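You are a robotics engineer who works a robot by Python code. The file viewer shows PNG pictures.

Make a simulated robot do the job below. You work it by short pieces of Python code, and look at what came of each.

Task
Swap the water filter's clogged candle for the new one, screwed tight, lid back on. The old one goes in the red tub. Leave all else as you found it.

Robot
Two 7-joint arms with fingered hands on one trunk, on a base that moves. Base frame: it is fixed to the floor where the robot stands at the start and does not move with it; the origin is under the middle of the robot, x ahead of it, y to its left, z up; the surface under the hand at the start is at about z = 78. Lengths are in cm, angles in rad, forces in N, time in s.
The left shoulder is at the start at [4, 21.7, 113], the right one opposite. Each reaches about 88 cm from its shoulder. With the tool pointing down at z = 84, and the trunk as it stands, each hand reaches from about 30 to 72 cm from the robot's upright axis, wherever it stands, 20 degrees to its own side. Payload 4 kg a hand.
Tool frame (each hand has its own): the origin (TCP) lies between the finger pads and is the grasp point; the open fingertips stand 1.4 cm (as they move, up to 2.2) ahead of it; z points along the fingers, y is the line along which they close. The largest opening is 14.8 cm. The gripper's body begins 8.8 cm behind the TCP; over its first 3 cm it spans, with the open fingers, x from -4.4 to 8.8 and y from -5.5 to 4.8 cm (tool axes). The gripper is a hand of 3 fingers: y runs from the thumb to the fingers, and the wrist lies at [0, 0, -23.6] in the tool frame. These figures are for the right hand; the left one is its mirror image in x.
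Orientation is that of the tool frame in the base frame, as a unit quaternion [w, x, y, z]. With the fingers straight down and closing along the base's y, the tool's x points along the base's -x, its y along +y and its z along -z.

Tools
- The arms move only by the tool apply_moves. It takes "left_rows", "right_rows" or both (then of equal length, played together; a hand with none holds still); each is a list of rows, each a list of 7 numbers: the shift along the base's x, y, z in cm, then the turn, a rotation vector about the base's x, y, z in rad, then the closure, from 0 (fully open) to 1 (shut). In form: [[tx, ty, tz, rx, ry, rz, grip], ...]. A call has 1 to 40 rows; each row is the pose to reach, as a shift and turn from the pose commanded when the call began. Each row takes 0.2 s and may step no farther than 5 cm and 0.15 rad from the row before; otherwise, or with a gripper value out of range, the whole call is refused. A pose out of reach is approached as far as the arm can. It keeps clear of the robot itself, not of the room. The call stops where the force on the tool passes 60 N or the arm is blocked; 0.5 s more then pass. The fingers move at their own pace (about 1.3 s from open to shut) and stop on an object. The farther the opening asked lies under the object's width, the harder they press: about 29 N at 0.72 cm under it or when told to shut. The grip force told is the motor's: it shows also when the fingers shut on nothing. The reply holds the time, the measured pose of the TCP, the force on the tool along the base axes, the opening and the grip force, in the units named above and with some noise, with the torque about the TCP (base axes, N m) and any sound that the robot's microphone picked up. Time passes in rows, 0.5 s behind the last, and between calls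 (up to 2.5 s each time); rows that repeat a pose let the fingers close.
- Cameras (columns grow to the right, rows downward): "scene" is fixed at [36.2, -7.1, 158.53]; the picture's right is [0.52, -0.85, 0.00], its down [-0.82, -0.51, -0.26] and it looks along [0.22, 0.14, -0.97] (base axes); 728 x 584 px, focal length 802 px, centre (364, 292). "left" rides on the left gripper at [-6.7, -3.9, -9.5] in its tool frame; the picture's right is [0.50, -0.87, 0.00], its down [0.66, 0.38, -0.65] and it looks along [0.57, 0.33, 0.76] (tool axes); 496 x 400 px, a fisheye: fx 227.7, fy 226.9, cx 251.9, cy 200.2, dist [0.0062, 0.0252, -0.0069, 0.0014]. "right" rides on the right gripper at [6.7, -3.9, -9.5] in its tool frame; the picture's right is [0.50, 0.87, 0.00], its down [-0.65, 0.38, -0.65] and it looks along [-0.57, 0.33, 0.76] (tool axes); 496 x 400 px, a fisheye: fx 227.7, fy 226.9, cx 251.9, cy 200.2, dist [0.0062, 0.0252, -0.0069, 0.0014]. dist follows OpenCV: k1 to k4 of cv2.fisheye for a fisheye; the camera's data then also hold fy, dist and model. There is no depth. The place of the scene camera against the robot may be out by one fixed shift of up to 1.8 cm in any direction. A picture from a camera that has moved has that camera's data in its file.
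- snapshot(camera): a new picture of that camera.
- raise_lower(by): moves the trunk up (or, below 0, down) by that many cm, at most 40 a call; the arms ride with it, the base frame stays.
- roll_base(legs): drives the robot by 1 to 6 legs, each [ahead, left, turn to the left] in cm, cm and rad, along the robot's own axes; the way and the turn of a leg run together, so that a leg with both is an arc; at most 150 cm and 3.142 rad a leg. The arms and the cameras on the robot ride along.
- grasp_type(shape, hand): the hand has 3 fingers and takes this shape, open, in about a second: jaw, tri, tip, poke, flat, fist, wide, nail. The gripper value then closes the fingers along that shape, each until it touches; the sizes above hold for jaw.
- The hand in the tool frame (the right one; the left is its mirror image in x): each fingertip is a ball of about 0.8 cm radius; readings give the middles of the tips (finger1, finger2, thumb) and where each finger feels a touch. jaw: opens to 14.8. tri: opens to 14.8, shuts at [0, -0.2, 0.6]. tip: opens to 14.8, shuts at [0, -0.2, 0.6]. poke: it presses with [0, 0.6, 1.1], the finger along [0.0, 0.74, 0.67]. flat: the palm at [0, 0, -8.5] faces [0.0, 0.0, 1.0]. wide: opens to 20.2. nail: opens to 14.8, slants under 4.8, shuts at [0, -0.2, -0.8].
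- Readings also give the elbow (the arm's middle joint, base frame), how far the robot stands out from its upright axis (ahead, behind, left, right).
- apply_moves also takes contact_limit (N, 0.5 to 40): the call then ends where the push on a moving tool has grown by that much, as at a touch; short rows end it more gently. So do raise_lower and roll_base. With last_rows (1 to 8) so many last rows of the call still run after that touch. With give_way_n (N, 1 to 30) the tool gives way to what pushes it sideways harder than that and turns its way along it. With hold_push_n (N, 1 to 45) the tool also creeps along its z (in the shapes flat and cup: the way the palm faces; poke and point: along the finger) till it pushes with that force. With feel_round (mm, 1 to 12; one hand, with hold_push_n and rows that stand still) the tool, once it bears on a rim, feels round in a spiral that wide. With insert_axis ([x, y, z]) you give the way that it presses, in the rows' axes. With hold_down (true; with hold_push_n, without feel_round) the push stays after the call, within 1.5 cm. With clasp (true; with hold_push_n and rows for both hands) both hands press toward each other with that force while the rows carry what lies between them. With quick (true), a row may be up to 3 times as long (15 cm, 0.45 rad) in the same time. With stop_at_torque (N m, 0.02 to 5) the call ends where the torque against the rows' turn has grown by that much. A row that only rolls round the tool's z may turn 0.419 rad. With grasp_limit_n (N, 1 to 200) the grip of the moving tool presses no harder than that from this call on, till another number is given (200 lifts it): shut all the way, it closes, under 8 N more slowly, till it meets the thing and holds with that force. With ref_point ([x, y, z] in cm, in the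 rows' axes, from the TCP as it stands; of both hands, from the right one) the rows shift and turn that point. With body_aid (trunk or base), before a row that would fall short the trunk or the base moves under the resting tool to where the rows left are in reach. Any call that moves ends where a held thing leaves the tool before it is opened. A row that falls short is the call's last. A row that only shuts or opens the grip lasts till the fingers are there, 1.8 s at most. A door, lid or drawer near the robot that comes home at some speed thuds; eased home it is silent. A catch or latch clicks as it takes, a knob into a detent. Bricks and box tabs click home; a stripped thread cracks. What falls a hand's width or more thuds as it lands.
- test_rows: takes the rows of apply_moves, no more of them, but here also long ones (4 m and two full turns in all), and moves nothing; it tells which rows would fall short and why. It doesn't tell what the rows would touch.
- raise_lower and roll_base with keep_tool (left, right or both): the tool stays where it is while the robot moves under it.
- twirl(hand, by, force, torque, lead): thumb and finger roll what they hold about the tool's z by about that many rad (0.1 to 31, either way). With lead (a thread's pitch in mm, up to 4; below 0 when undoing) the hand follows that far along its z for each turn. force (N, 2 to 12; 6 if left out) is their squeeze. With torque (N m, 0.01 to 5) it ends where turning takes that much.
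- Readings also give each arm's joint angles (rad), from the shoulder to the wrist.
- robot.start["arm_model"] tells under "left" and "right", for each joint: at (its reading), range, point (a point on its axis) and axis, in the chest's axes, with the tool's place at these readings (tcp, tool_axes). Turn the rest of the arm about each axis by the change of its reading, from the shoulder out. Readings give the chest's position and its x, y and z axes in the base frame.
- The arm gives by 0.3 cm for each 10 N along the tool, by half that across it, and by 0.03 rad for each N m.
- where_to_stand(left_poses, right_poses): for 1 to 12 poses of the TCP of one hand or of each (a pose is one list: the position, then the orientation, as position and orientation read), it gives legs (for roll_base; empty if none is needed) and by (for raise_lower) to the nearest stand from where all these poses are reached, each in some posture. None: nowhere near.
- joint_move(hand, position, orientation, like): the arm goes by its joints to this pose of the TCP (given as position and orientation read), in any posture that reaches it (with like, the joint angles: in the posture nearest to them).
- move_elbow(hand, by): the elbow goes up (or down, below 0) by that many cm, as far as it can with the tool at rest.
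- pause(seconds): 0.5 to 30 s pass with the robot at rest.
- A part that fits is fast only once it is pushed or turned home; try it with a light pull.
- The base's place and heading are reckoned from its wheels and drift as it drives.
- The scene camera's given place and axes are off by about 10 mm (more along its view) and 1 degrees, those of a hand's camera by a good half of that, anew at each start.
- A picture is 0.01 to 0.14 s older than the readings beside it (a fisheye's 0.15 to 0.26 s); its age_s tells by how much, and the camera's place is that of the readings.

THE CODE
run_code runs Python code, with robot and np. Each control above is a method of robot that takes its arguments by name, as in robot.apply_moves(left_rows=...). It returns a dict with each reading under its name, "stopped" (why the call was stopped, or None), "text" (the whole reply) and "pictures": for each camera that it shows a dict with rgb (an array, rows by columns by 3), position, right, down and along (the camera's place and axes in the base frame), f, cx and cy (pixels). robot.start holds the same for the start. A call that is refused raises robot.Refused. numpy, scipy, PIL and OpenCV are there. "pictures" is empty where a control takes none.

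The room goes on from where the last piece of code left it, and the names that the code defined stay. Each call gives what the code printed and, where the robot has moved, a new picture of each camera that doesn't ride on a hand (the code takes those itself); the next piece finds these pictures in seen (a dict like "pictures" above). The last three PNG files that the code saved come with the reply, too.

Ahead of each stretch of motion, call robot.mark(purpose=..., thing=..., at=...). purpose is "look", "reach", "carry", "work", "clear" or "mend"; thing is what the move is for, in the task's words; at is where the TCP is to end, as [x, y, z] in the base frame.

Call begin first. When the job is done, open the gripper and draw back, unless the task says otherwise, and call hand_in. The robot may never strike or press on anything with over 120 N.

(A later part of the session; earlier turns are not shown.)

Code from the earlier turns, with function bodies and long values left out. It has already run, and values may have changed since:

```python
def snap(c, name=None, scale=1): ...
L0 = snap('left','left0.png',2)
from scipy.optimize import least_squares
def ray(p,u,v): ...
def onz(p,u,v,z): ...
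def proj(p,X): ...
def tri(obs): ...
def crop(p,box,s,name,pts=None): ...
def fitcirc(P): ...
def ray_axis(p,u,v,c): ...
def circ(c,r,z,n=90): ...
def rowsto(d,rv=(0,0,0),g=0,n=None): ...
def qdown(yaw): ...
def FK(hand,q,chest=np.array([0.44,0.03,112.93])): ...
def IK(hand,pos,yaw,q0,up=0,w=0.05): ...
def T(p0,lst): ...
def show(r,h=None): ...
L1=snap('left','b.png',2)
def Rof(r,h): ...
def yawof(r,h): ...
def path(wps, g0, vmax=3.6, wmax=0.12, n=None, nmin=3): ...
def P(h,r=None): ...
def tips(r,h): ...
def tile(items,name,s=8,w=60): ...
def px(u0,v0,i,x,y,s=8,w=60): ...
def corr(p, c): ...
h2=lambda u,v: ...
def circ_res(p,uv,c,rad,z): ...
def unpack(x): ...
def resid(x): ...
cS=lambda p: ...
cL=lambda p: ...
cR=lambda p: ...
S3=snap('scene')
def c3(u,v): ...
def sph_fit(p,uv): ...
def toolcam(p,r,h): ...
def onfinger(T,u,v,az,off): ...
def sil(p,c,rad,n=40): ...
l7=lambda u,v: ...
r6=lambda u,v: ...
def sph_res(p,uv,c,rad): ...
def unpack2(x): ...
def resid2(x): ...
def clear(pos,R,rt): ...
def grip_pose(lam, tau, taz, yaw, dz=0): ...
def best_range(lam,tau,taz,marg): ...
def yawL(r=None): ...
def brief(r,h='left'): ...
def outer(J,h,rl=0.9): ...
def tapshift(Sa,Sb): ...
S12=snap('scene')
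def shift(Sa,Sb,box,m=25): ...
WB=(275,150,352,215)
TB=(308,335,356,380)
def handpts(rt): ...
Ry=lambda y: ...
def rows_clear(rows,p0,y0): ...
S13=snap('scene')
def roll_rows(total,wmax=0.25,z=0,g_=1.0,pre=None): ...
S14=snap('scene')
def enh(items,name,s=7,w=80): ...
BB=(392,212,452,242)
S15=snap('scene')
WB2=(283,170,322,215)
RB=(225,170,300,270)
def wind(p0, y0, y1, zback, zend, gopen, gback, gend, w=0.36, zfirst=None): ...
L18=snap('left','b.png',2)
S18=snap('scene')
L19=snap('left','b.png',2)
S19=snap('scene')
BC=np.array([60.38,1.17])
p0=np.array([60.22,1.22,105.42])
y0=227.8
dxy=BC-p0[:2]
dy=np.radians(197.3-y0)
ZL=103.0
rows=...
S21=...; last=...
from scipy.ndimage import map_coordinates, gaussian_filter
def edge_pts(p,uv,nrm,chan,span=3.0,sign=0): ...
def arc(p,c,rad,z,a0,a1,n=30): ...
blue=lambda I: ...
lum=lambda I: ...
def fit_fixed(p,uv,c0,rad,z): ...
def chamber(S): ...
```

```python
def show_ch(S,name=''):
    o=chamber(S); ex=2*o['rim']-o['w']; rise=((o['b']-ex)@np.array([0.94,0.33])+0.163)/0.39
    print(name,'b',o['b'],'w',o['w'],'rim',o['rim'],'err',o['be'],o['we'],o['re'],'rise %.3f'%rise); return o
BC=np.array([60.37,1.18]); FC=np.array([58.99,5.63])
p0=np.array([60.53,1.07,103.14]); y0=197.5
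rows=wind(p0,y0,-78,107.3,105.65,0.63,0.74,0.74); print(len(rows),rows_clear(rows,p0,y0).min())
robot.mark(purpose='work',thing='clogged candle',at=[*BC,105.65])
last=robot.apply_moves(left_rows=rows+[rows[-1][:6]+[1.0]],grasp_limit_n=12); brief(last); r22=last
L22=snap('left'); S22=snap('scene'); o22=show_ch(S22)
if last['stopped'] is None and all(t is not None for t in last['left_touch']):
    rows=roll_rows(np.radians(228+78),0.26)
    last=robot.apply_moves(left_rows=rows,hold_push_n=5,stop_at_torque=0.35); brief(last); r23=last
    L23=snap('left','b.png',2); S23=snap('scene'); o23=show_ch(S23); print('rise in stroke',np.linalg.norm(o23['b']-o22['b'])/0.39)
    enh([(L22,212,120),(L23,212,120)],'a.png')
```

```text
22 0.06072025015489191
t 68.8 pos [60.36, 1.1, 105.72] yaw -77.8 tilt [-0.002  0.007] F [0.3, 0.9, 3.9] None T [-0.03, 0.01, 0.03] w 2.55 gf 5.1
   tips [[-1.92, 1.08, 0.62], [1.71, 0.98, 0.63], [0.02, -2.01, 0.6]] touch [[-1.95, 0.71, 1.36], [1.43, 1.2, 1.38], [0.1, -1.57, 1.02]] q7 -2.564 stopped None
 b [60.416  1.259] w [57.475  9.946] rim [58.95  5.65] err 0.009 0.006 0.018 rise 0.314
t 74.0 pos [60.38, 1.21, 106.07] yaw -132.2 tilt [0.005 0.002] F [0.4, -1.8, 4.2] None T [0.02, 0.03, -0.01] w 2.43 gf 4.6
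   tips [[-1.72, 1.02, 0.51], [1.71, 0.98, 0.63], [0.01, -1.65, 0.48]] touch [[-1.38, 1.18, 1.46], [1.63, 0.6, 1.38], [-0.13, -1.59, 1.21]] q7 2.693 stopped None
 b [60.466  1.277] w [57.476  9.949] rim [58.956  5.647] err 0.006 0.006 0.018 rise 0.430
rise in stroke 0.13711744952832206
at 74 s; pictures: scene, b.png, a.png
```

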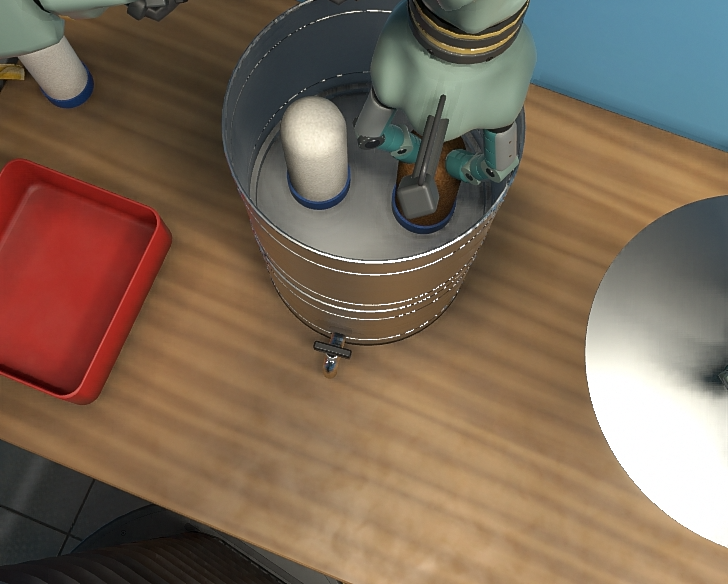

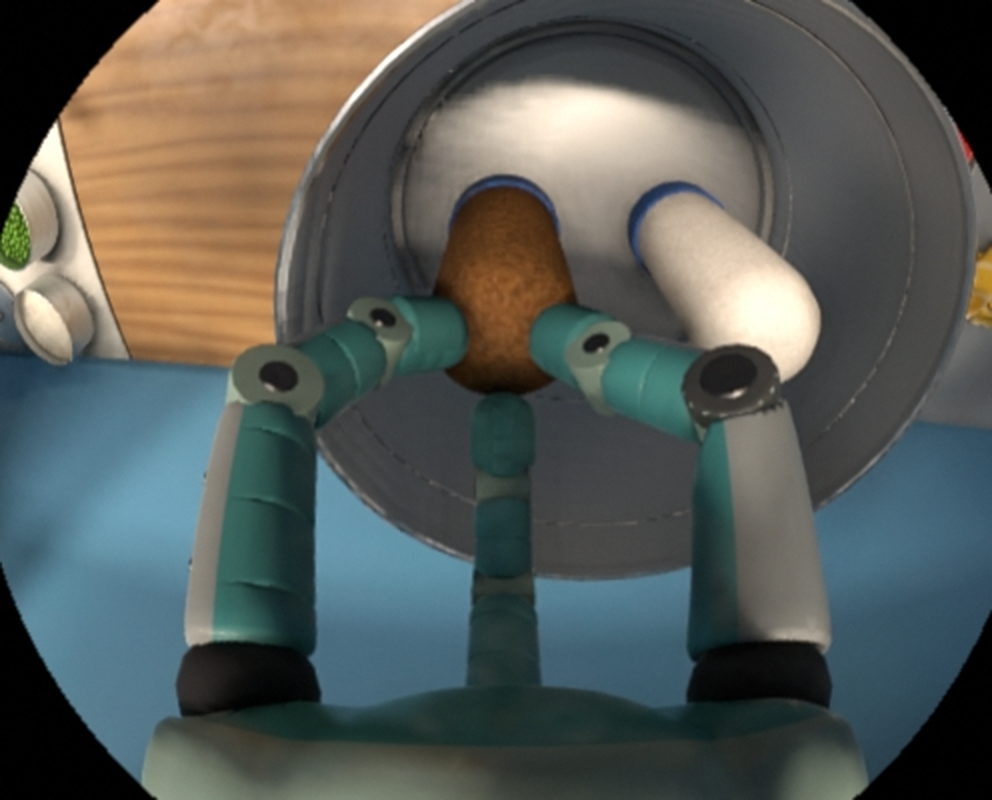

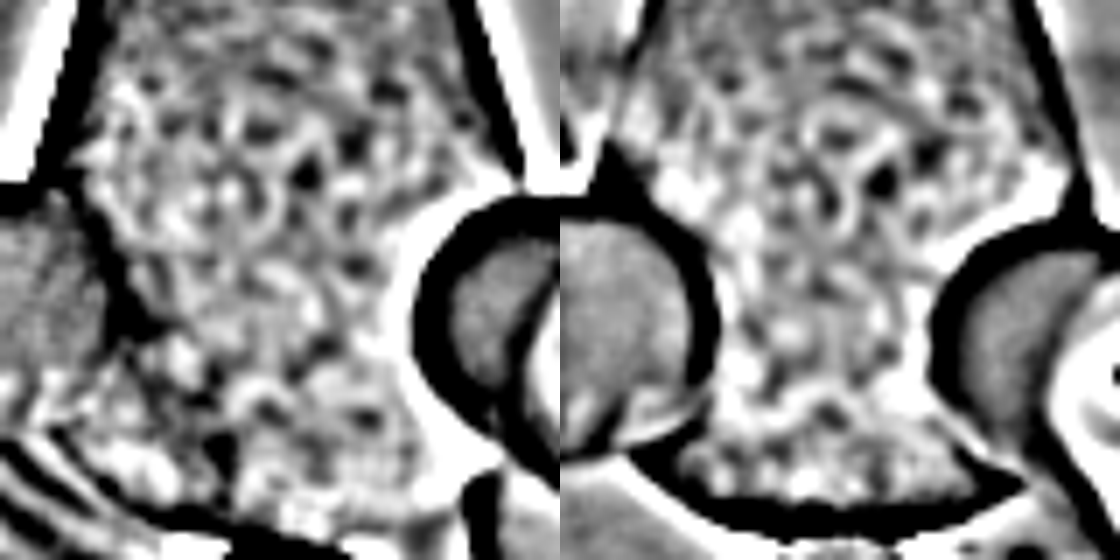

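```python
def wind_hi(p0,y0,y1,zback,zend,g_=0.76,w=0.38):
    tot=np.radians(y1-y0); sg=np.sign(tot); dxy=BC-p0[:2]; up=zback-p0[2]
    rows=[[*(dxy*.5),up*0.45,0,0,0,g_],[*dxy,up,0,0,sg*0.1,g_]]
    for r_ in roll_rows(abs(tot)-0.22,w): rows.append([*dxy,up,0,0,sg*(0.1+r_[5]),g_])
    dn=zend-zback
    rows+=[[*dxy,up+dn*0.6,0,0,tot,g_],[*dxy,up+dn,0,0,tot,g_]]
    return rows
p0=np.array([60.36,1.2,105.85]); y0=227.8
rows=wind_hi(p0,y0,-80,107.3,105.75); print(len(rows),rows_clear(rows,p0,y0))
robot.mark(purpose='work',thing='clogged candle',at=[*BC,105.75])
last=robot.apply_moves(left_rows=rows+[rows[-1][:6]+[1.0]],grasp_limit_n=12); brief(last); r24=last
L24=snap('left'); S24=snap('scene'); o24=show_ch(S24)
if last['stopped'] is None and all(t is not None for t in last['left_touch']):
    rows=roll_rows(np.radians(228+80),0.26)
    last=robot.apply_moves(left_rows=rows,hold_push_n=5,stop_at_torque=0.35); brief(last); r25=last
    L25=snap('left','b.png',2); S25=snap('scene'); o25=show_ch(S25); print('rise in stroke',np.linalg.norm(o25['b']-o24['b'])/0.39)
    enh([(L24,212,120),(L25,212,120)],'a.png')
```

```text
20 [0.875 1.459 1.6   2.001 1.574 1.255 1.154 1.263 1.59  2.151 2.014 1.731 1.674 1.842 2.234 1.844 1.492 1.369 0.698 0.46 ]
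t 79.6 pos [60.36, 1.24, 105.81] yaw -79.6 tilt [0.001 0.007] F [0.2, 0.3, 2.5] None T [0.02, -0.03, 0.04] w 2.63 gf 4.8
   tips [[-2.0, 1.09, 0.57], [1.79, 0.97, 0.62], [-0.09, -2.1, 0.61]] touch [[-2.01, 0.74, 1.49], [1.56, 1.17, 1.58], [0.0, -1.58, 1.01]] q7 -2.588 stopped None
 b [60.465  1.277] w [57.476  9.948] rim [58.952  5.651] err 0.006 0.006 0.016 rise 0.439
t 84.9 pos [60.3, 1.23, 106.06] yaw -132.0 tilt [ 0.007 -0.001] F [1.3, -0.3, 5.6] None T [-0.01, -0.03, 0.02] w 2.53 gf 5.5
   tips [[-1.89, 1.01, 0.56], [1.73, 1.09, 0.56], [0.03, -2.02, 0.58]] touch [[-1.73, 1.0, 1.38], [1.58, 0.78, 1.42], [-0.02, -1.62, 1.02]] q7 2.747 stopped None
 b [60.508  1.296] w [57.476  9.948] rim [58.958  5.647] err 0.008 0.006 0.02 rise 0.543
rise in stroke 0.12171249895950159
at 85 s; pictures: scene, b.png, a.png
```

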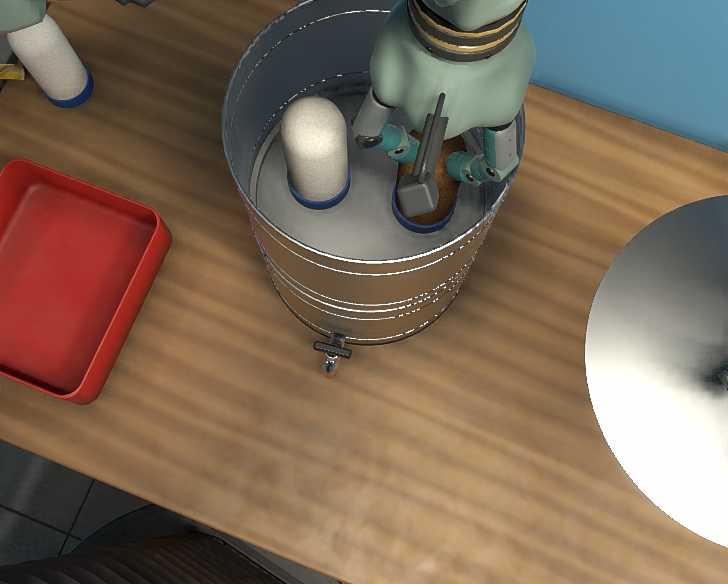

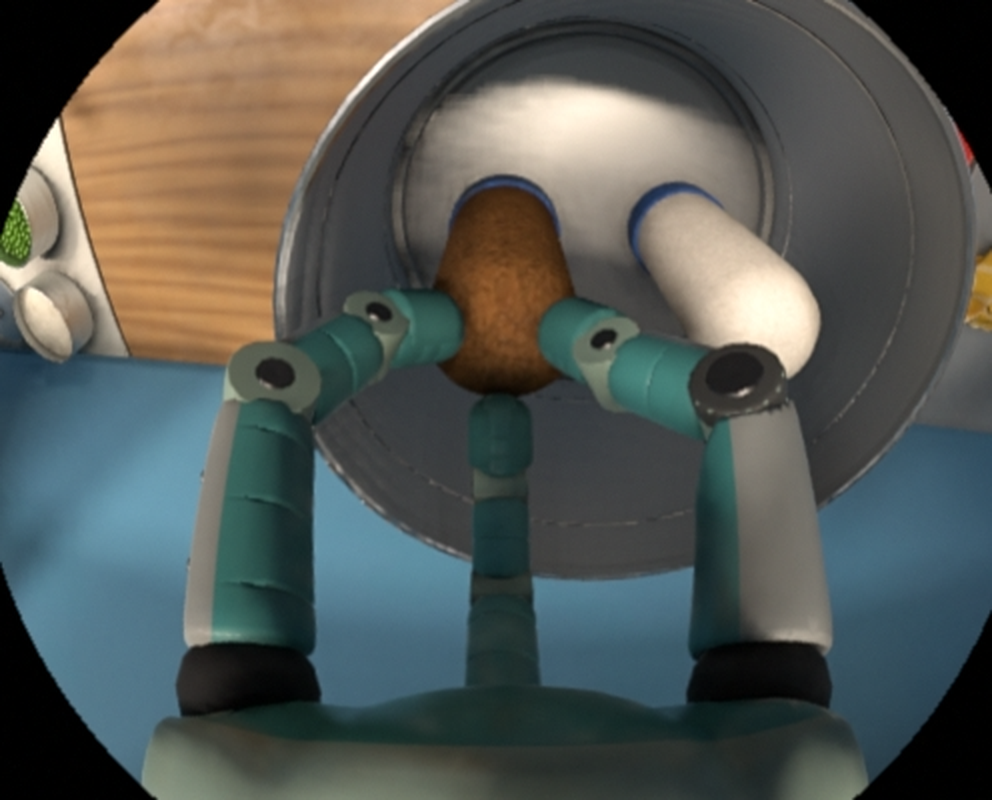

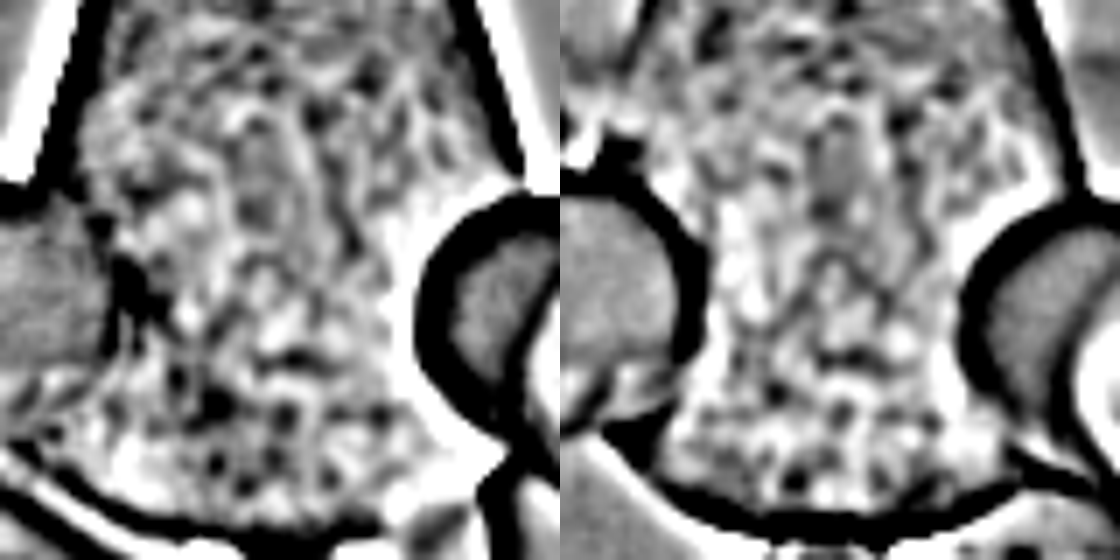

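```python
def chamber2(S):
    p=cS(S); out={}
    for n,c in (('b',np.array([60.4,1.25])),('w',np.array([57.47,9.95]))):
        for _ in range(3):
            uv,nr=arc(p,c,2.7,92.92,125,265,240); c,b,e=fit_fixed(p,edge_pts(S,uv,nr,lambda I:I[...,0],2.2,+1),c,2.7,92.92)
        out[n]=c
    return out
def ring_pos(S,a0=160,a1=240,c=np.array([60.4,1.26])):
    p=cS(S)
    uv,nr=arc(p,c,2.7,92.92,a0,a1,200); E=edge_pts(S,uv,nr,lambda I:I[...,0],2.6,+1); X=np.array([onz(p,u,v,92.92)[:2] for u,v in E]); e=(X-c); rr=np.linalg.norm(e,axis=1)
    return -np.mean((rr-2.7)/((e/rr[:,None])@np.array([-0.94,-0.34])))/0.39
for n,S in (('13',S13),('14',S14),('15',S15),('18',S18),('19',S19),('22',S22),('23',S23),('24',S24),('25',S25),('25b',snap('scene')),('25c',snap('scene'))):
    o=chamber2(S); print(n,o,round(ring_pos(S),3))
tile([(S3,385,175),(S24,385,175),(S25,385,175)],'c.png',s=6,w=80)
```

```text
13 {'b': array([60.242,  1.203]), 'w': array([57.45 ,  9.939])} -0.433
14 {'b': array([60.257,  1.21 ]), 'w': array([57.451,  9.939])} -0.394
15 {'b': array([60.293,  1.222]), 'w': array([57.452,  9.941])} -0.297
18 {'b': array([60.426,  1.268]), 'w': array([57.505,  9.959])} 0.067
19 {'b': array([60.472,  1.284]), 'w': array([57.504,  9.957])} 0.198
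22 {'b': array([60.416,  1.259]), 'w': array([57.476,  9.943])} 0.038
23 {'b': array([60.465,  1.279]), 'w': array([57.476,  9.946])} 0.177
24 {'b': array([60.464,  1.277]), 'w': array([57.477,  9.945])} 0.174
25 {'b': array([60.511,  1.298]), 'w': array([57.477,  9.945])} 0.309
25b {'b': array([60.511,  1.298]), 'w': array([57.477,  9.946])} 0.31
25c {'b': array([60.511,  1.298]), 'w': array([57.477,  9.946])} 0.309
at 85 s; pictures: c.png
```

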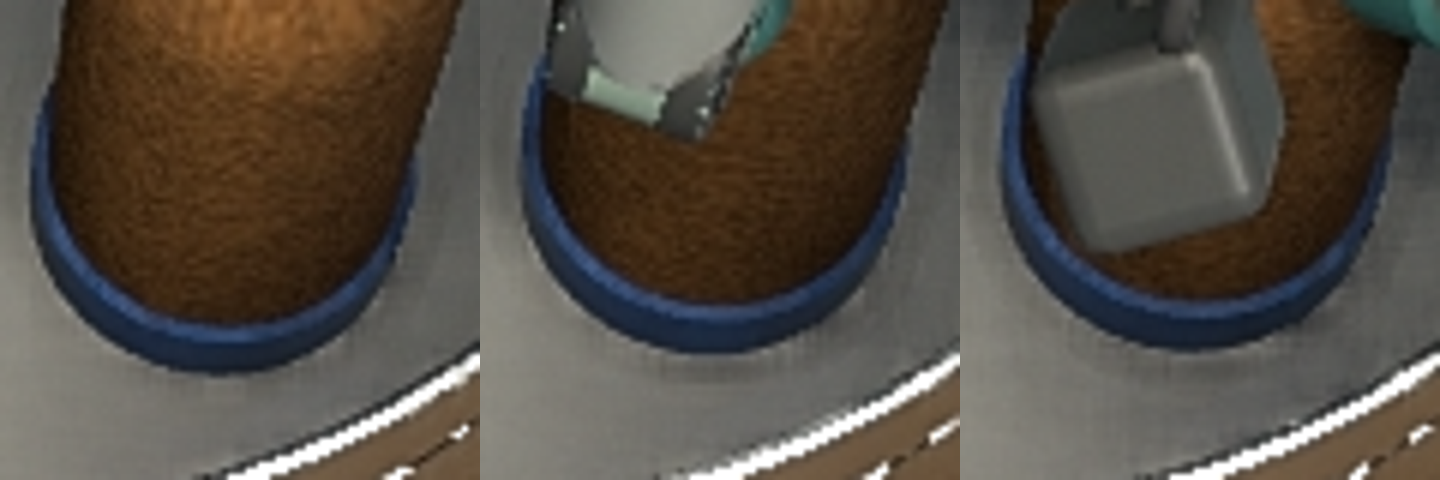

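```python
def stroke_off(zc,ya=-80,yb=228,y0=228):
    global last
    p0=P('left').copy(); p0[2]-=0.2; p0[:2]=(p0[:2]+BC)/2
    rows=wind_hi(p0,y0,ya,107.3,zc)
    robot.mark(purpose='work',thing='clogged candle',at=[*BC,zc])
    last=robot.apply_moves(left_rows=rows+[rows[-1][:6]+[1.0]],grasp_limit_n=12); brief(last)
    La=snap('left'); Sa=snap('scene'); show_ch(Sa)
    if last['stopped'] is None and all(t is not None for t in last['left_touch']):
        last=robot.apply_moves(left_rows=roll_rows(np.radians(yb-ya),0.26),hold_push_n=5,stop_at_torque=0.35); brief(last)
        Lb=snap('left','b.png',2); Sb=snap('scene'); show_ch(Sb); print('rise in stroke',ring_pos(Sb)-ring_pos(Sa))
        enh([(La,212,120),(Lb,212,120)],'a.png')
        return La,Sa,Lb,Sb
st5=stroke_off(105.85)
```

```text
t 90.1 pos [60.47, 1.22, 105.75] yaw -79.7 tilt [0.001 0.004] F [-0.2, 0.0, 1.3] None T [-0.01, 0.0, 0.02] w 3.03 gf 5.1
   tips [[-2.15, 1.25, 0.54], [2.0, 1.1, 0.64], [-0.05, -2.45, 0.59]] touch [[-2.04, 0.84, 1.34], [1.55, 1.09, 1.29], [0.09, -1.97, 1.0]] q7 -2.588 stopped None
 b [60.508  1.298] w [57.475  9.949] rim [58.954  5.652] err 0.006 0.006 0.016 rise 0.552
t 95.3 pos [60.41, 1.13, 105.8] yaw -132.1 tilt [0.006 0.001] F [0.9, -0.7, 6.7] None T [-0.03, -0.06, -0.04] w 3.03 gf 4.8
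   tips [[-1.97, 1.13, 0.53], [2.01, 1.16, 0.61], [0.02, -2.26, 0.51]] touch [[-2.04, 0.64, 1.37], [1.66, 1.22, 1.43], [-0.05, -1.87, 0.87]] q7 2.766 stopped None
 b [60.556  1.347] w [57.478  9.95 ] rim [58.955  5.649] err 0.008 0.005 0.019 rise 0.715
rise in stroke 0.1544676611179534
at 95 s; pictures: scene, b.png, a.png
```

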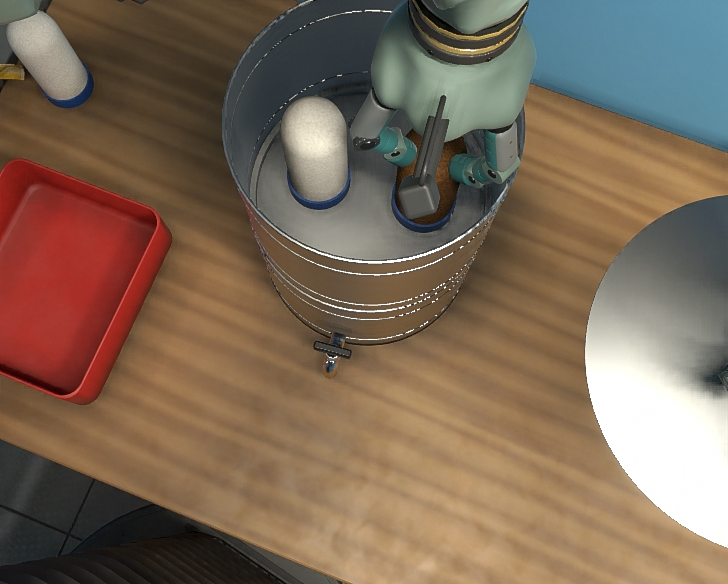

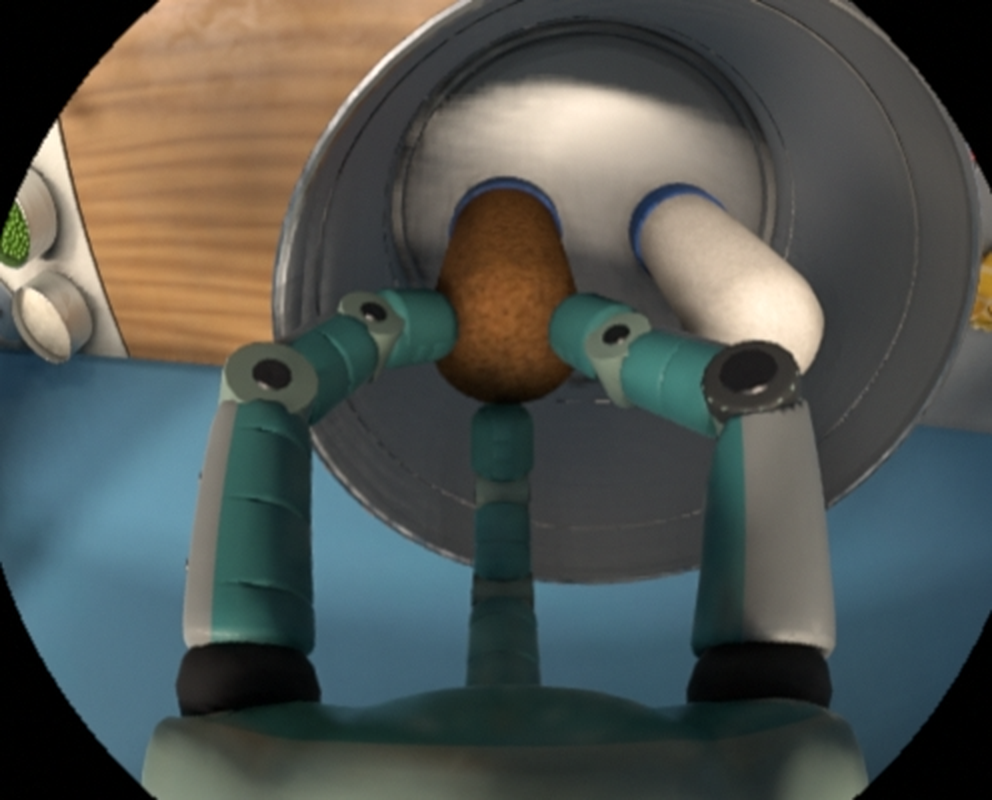

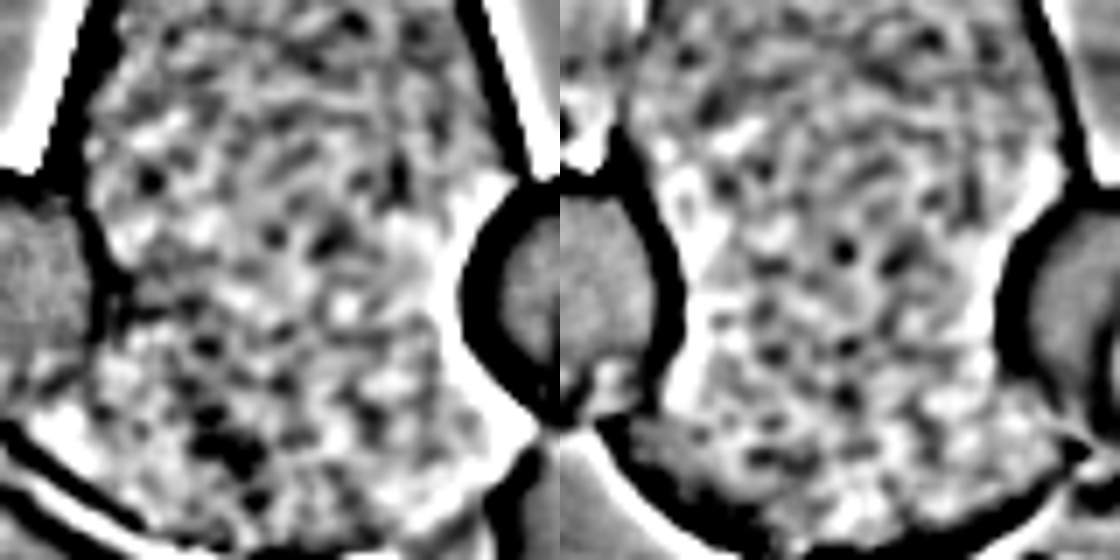

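```python
BC=np.array([60.33,1.17])
p0=np.array([60.48,1.24,105.5]); y0=227.9; dxy=BC-p0[:2]; dy=np.radians(197.3-y0); ZL=103.3
rows=[[0,0,0.35,0,0,-0.03,0.72],[*(dxy*.5),0.6,0,0,-0.16,0.72],[*dxy,0.6,0,0,-0.30,0.66],[*dxy,0.3,0,0,-0.44,0.62],[*dxy,-0.5,0,0,dy,0.62],[*dxy,-1.3,0,0,dy,0.62],[*dxy,-1.9,0,0,dy,0.62],[*dxy,ZL-p0[2],0,0,dy,0.62]]
print(rows_clear(rows,p0,y0))
robot.mark(purpose='reach',thing='clogged candle',at=[*BC,ZL])
last=robot.apply_moves(left_rows=rows,contact_limit=10); brief(last)
if last['stopped'] is None:
    last=robot.apply_moves(left_rows=[[0,0,0,0,0,0,1.0]]*3,grasp_limit_n=20); brief(last)
    r26=last; L26=snap('left','a.png',2); S26=snap('scene'); show_ch(S26)
    robot.mark(purpose='work',thing='clogged candle',at=[*BC,ZL+1.5])
    last=robot.apply_moves(left_rows=[[0,0,z,0,0,0,1.0] for z in (0.1,0.2,0.32,0.48,0.7,1.0,1.3,1.5)],contact_limit=5); brief(last); r27=last
    L27=snap('left','b.png',2); S27=snap('scene'); print('white',shift(S26,S27,WB2,8),'rim',shift(S26,S27,RB,8),'brown',shift(S26,S27,(392,212,432,242),10))
```

```text
[0.493 0.708 0.594 0.578 0.613 0.429 0.292 0.228]
t 97.8 pos [60.36, 1.17, 103.38] yaw -162.5 tilt [-0.001  0.004] F [-0.5, -0.2, -0.6] None T [0.02, -0.03, -0.01] w 5.57 gf 0.0
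   tips [[-3.26, 1.73, 0.63], [3.22, 1.7, 0.63], [0.06, -3.56, 0.62]] touch None q7 2.264 stopped None
t 99.6 pos [60.36, 1.17, 103.34] yaw -162.5 tilt [-0.001  0.004] F [0.5, -0.1, -0.1] [0.24, 0.11, -0.15] T [0.0, 0.0, 0.01] w 4.45 gf 20.0
   tips [[-2.39, 1.41, 0.53], [2.52, 1.41, 0.43], [-0.05, -2.89, 0.5]] touch [[-2.09, 1.12, 0.58], [2.06, 1.29, 0.48], [0.03, -2.48, 0.48]] q7 2.264 stopped None
 b [60.529  1.324] w [57.477  9.952] rim [58.956  5.647] err 0.008 0.006 0.018 rise 0.630
t 101.8 pos [60.33, 1.03, 104.84] yaw -162.5 tilt [-0.001  0.004] F [-0.7, 0.4, -2.6] None T [0.0, 0.02, 0.01] w 4.45 gf 20.0
   tips [[-2.39, 1.41, 0.53], [2.52, 1.41, 0.43], [-0.05, -2.89, 0.5]] touch [[-2.12, 1.06, 0.59], [2.09, 1.13, 0.46], [-0.02, -2.48, 0.5]] q7 2.251 stopped None
white (np.float32(-0.1), np.float32(-0.0), 1.0) rim (np.float32(-0.0), np.float32(-0.0), 1.0) brown (np.float32(1.6), np.float32(-4.8), 0.95)
at 102 s; pictures: scene, a.png, b.png
```

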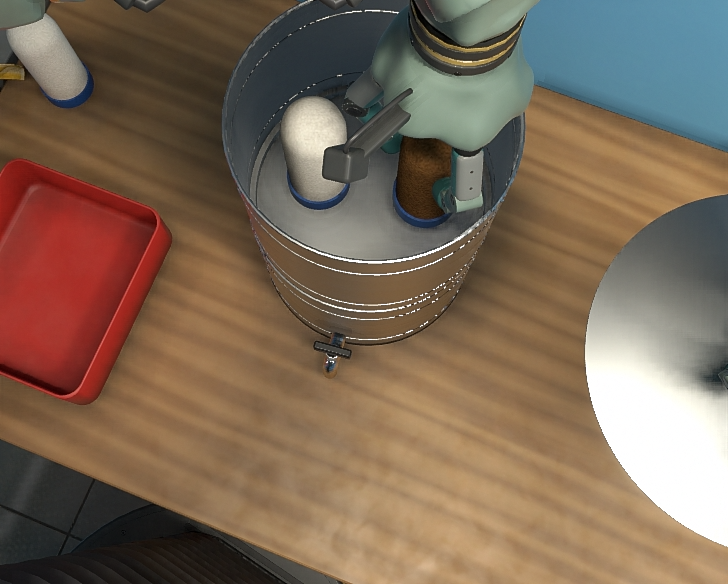

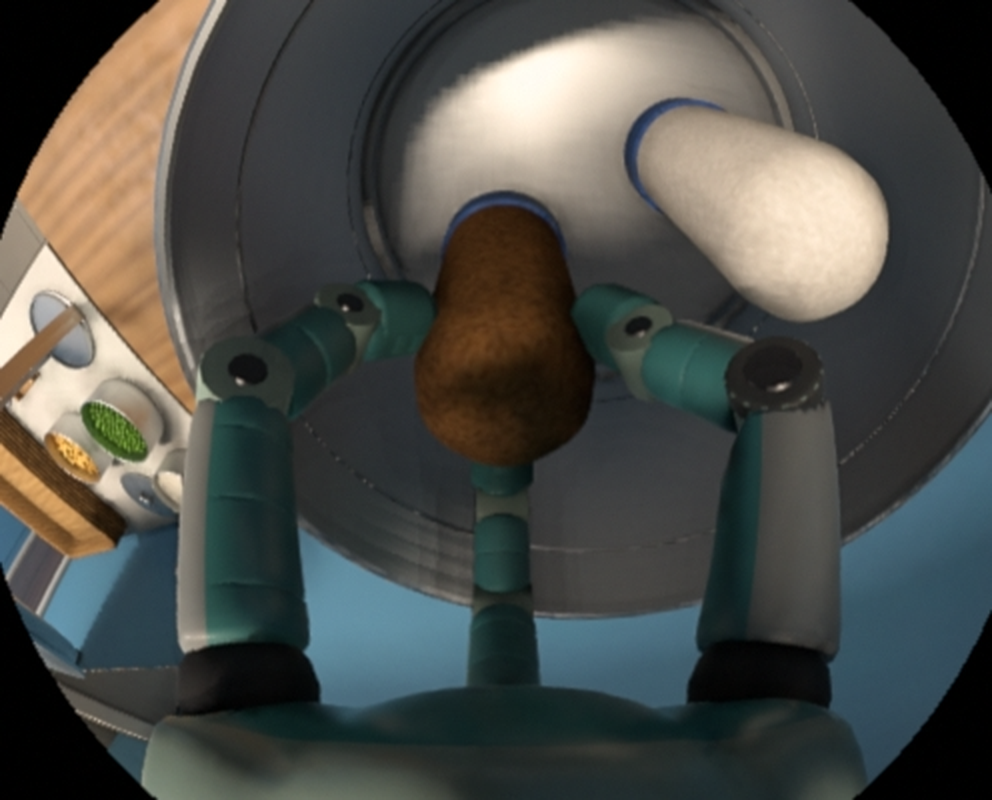

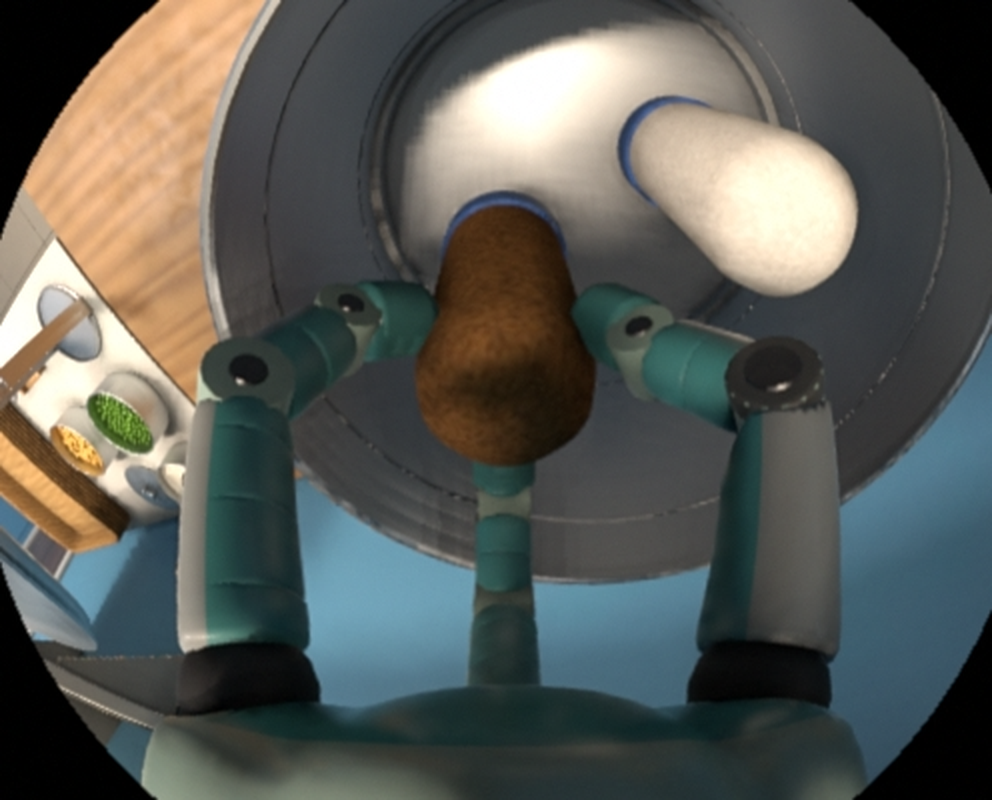

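```python
tubc=[[('L0',h2(400,120)),('L1',h2(428,104)),('S',(160,212))],[('L0',h2(567,295)),('L1',h2(550,238)),('S',(84,402))],[('L0',h2(430,403)),('L1',h2(443,323))],[('L0',h2(262,265)),('L1',h2(320,212)),('S',(15,160))]]
V={'L0':cL(L0),'L1':cL(L1),'S':cS(S27)}
TC=np.array([tri([(V[k],*uv) for k,uv in c])[0] for c in tubc]); print(TC,TC.mean(0))
for z in (83,84,85): print(z,np.array([onz(V['L0'],*c[0][1],z) for c in tubc]).mean(0),np.array([onz(V['L1'],*c[1][1],z) for c in tubc]).mean(0))
p0=P('left'); tub=np.array([38.6,28.8,91.0])
W=[[-0.2,0.6,6,0,0,0,1],[-1.0,2.0,13.5,0,0,0,1],[-4,6,15.5,0,0,0,1],[-13,17,14.5,0,0,0,1],[*(tub-p0)[:2]*0.93,4,0,0,0,1],[*(tub-p0),0,0,0,1]]
rows=path(W,1,vmax=3.8); print(len(rows),robot.test_rows(left_rows=rows)['text'])
for r_ in rows:
    X=p0+r_[:3]; print(X,'base z %.1f'%(X[2]-9.8),'r %.1f'%np.linalg.norm(X[:2]-FC),'to white %.1f'%np.linalg.norm(X[:2]-[57.5,9.95]))
```

```text
[[48.538 22.409 86.527]
 [29.986 19.804 81.153]
 [27.016 35.623 82.813]
 [46.004 39.575 82.267]] [37.886 29.353 83.19 ]
83 [38.118 29.244 83.   ] [38.038 29.516 83.   ]
84 [38.413 28.812 84.   ] [38.243 29.213 84.   ]
85 [38.707 28.381 85.   ] [38.449 28.911 85.   ]
22 every row is in reach
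left fingertips at the last pose, as now bent (base frame): [[36.5, 26.8, 90.5], [41.3, 28.3, 90.5], [37.6, 31.7, 90.5]]
[ 60.328   1.059 105.272] base z 95.5 r 4.8 to white 9.3
[ 60.306   1.16  106.566] base z 96.8 r 4.7 to white 9.2
[ 60.231   1.374 108.714] base z 98.9 r 4.4 to white 9.0
[ 60.084   1.741 111.738] base z 101.9 r 4.0 to white 8.6
[ 59.778   2.295 115.845] base z 106.0 r 3.4 to white 8.0
[ 59.131   3.33  118.725] base z 108.9 r 2.3 to white 6.8
[ 56.87    6.333 120.264] base z 110.5 r 2.2 to white 3.7
[ 54.512   9.322 120.29 ] base z 110.5 r 5.8 to white 3.1
[ 52.001  12.392 120.092] base z 110.3 r 9.7 to white 6.0
[ 49.516  15.384 119.764] base z 110.0 r 13.6 to white 9.7
[ 47.285  18.085 119.329] base z 109.5 r 17.1 to white 13.1
[ 45.135  20.712 118.003] base z 108.2 r 20.5 to white 16.4
[ 43.003  23.314 115.451] base z 105.7 r 23.8 to white 19.7
[ 41.23   25.484 112.26 ] base z 102.5 r 26.6 to white 22.5
[ 40.155  26.813 109.017] base z 99.2 r 28.3 to white 24.2
[ 39.631  27.48  105.827] base z 96.0 r 29.2 to white 25.0
[ 39.191  28.042 102.321] base z 92.5 r 29.9 to white 25.7
[38.862 28.463 98.591] base z 88.8 r 30.4 to white 26.3
[38.686 28.689 95.374] base z 85.6 r 30.7 to white 26.6
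[38.617 28.777 92.976] base z 83.2 r 30.8 to white 26.7
[38.601 28.799 91.499] base z 81.7 r 30.9 to white 26.7
[38.6 28.8 91. ] base z 81.2 r 30.9 to white 26.7
at 102 s; pictures: scene
```

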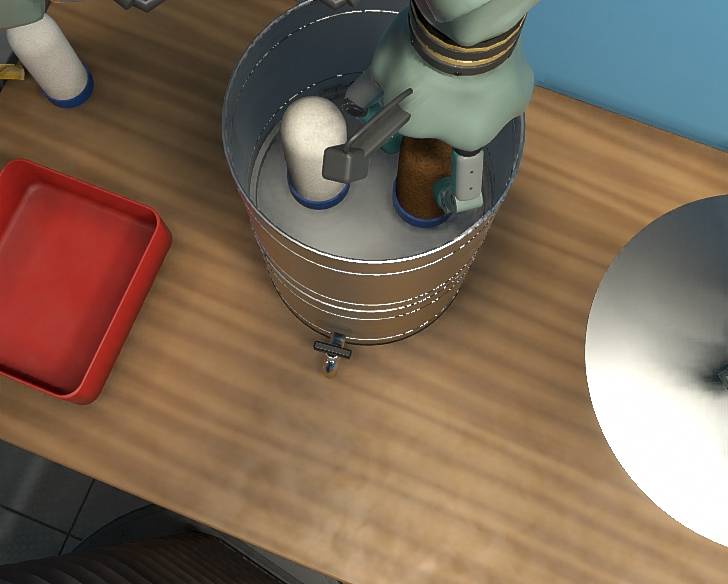

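```python
tub=np.array([38.3,29.0,90.3])
W=[[0,0.1,6,0,0,0,1],[-0.8,1.6,13.5,0,0,0,1],[-4,6,15.5,0,0,0,1],[-13,17,14.5,0,0,0,1],[*(tub-p0)[:2]*0.93,4,0,0,0,1],[*(tub-p0),0,0,0,1]]
rows=path(W,1,vmax=3.6)
robot.mark(purpose='carry',thing='old candle',at=[38.3,29.0,88.2])
last=robot.apply_moves(left_rows=rows); brief(last); r28=last
L28=snap('left','b.png',2); S28=snap('scene'); crop(S28,(370,160,480,260),8,'a.png')
```

```text
t 108.0 pos [38.15, 29.1, 90.0] yaw -162.5 tilt [-0.002  0.002] F [0.4, -1.0, -2.8] None T [-0.01, -0.02, 0.0] w 4.5 gf 20.1
   tips [[-2.46, 1.35, 0.54], [2.63, 1.47, 0.49], [0.05, -3.05, 0.46]] touch [[-2.1, 0.98, 0.53], [2.05, 1.22, 0.44], [0.0, -2.45, 0.39]] q7 2.637 stopped None
at 108 s; pictures: scene, b.png, a.png
```

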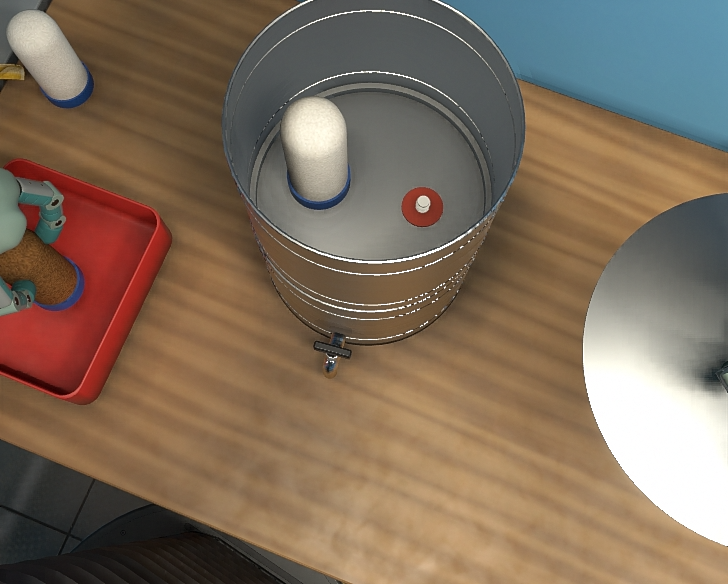

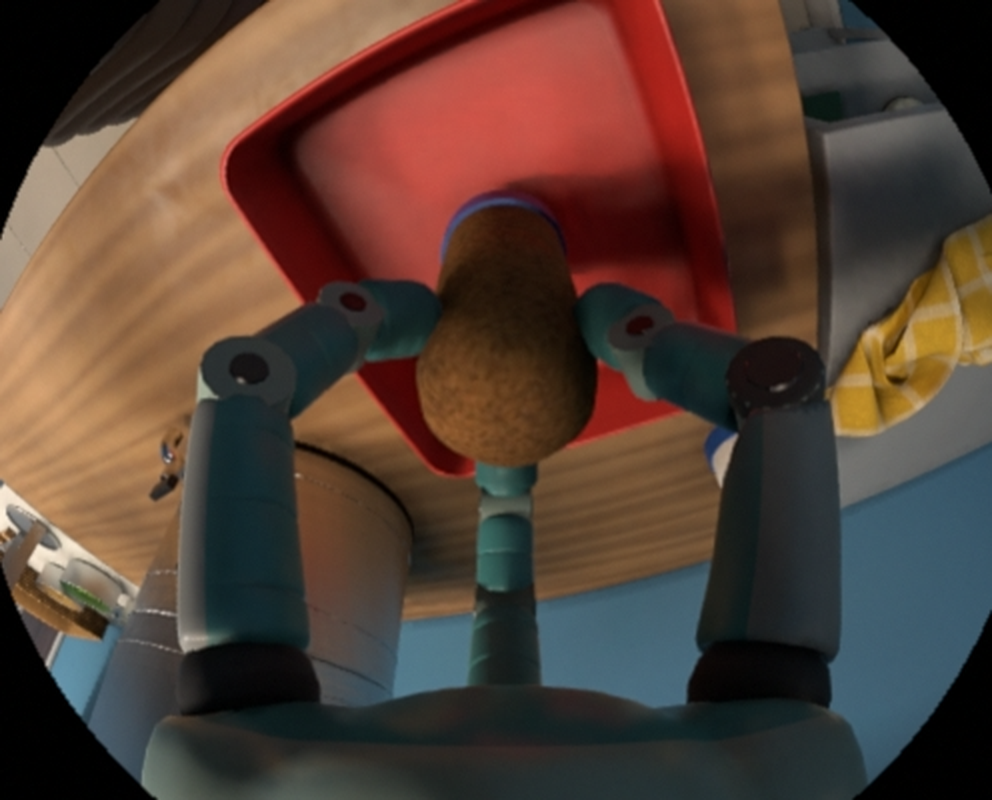

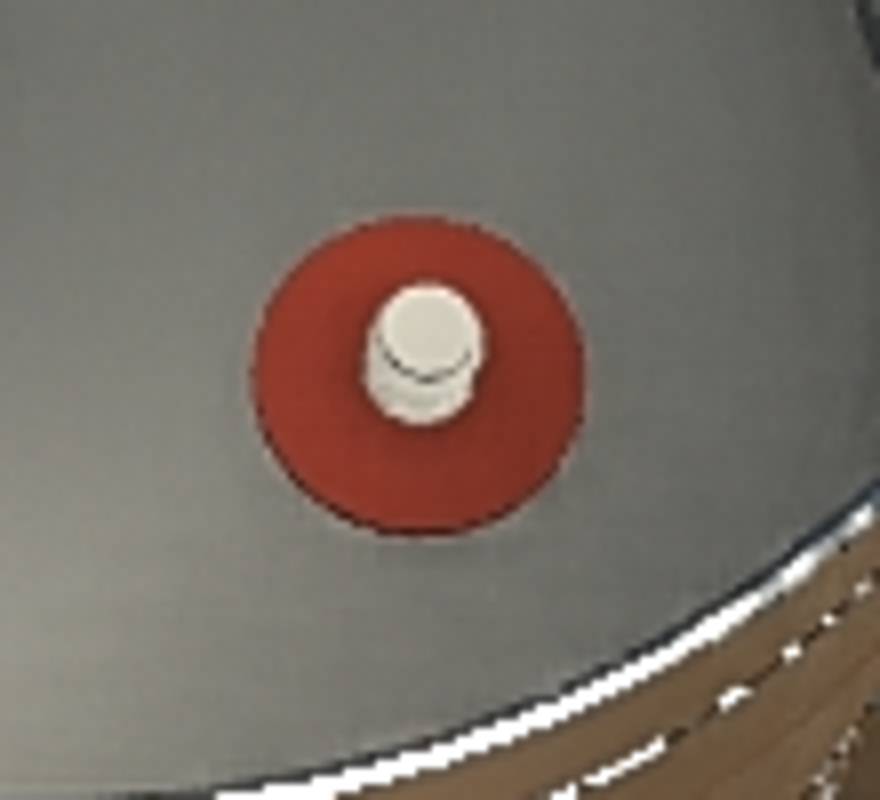

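```python
last=robot.apply_moves(left_rows=[[0,0,-z,0,0,0,1.0] for z in (0.5,1.0,1.3,1.55,1.8,2.0,2.2,2.4,2.6)],contact_limit=3.5); brief(last); r29=last
```

```text
t 110.2 pos [38.24, 29.24, 88.27] yaw -162.5 tilt [-0.     0.002] F [-0.4, -0.2, -0.7] None T [0.0, -0.05, 0.02] w 4.49 gf 20.4
   tips [[-2.46, 1.35, 0.54], [2.63, 1.47, 0.49], [0.05, -3.05, 0.46]] touch [[-2.11, 0.96, 0.5], [2.12, 1.17, 0.48], [-0.01, -2.46, 0.57]] q7 2.646 stopped stopped in row 9 (left hand): the force on the tool changed by as much as was asked; the commanded pose now lies on the row's line, as far along as the tool got
    stopped in row 9 (left hand): the force on the tool changed by as much as was asked; the commanded pose now lies on the row's line, as far along as the tool got
at 110 s; pictures: scene
```

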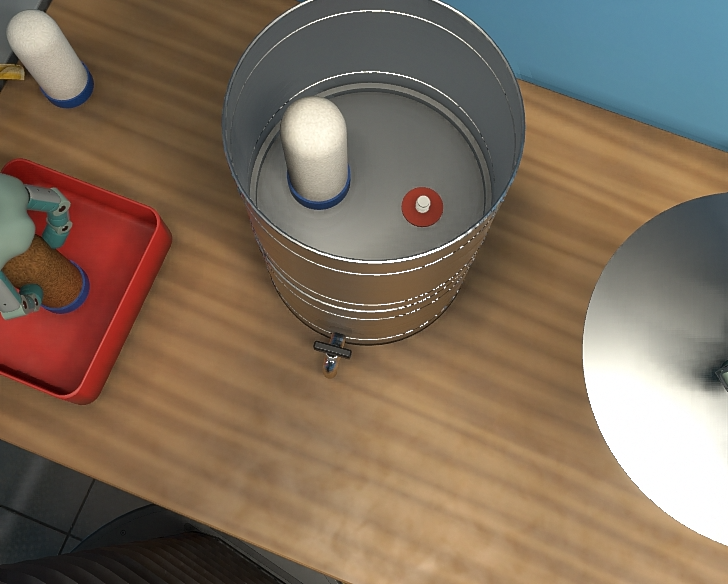

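```python
robot.mark(purpose='clear',thing='old candle',at=[38.2,29.2,94.5])
last=robot.apply_moves(left_rows=[[0,0,0,0,0,0,0.52],[0,0,0.8,0,0,0,0.52],[0,0,3.0,0,0,0,0.52],[0.2,0.15,5.6,0,0,0,0.52]]); brief(last)
tgt=np.array([56.55,42.95,93.0]); d=tgt-P('left')
robot.mark(purpose='reach',thing='new candle',at=tgt.tolist())
rows=path([[d[0]*0.3,d[1]*0.3,1.5,0,0,0,0.52],[d[0]*0.85,d[1]*0.85,1.0,0,0,0,0.52],[*d,0,0,0,0.52]],0.52)
print(robot.test_rows(left_rows=rows)['text'].split('\n')[0])
last=robot.apply_moves(left_rows=rows); brief(last); r30=last
L30=snap('left','b.png',2); S30=snap('scene')
```

```text
t 112.4 pos [38.52, 29.35, 93.98] yaw -162.5 tilt [-0.002  0.002] F [1.4, 0.3, 0.9] None T [0.01, 0.01, 0.0] w 7.1 gf 0.1
   tips [[-3.72, 2.19, 0.59], [3.7, 2.16, 0.58], [-0.09, -4.28, 0.56]] touch None q7 2.573 stopped None
every row is in reach
t 114.8 pos [56.35, 43.01, 92.72] yaw -162.5 tilt [-0.002  0.002] F [-0.1, 0.2, 1.2] None T [-0.03, -0.02, 0.0] w 7.1 gf 0.1
   tips [[-3.72, 2.19, 0.59], [3.7, 2.16, 0.58], [-0.09, -4.28, 0.56]] touch None q7 1.742 stopped None
at 115 s; pictures: scene, b.png
```

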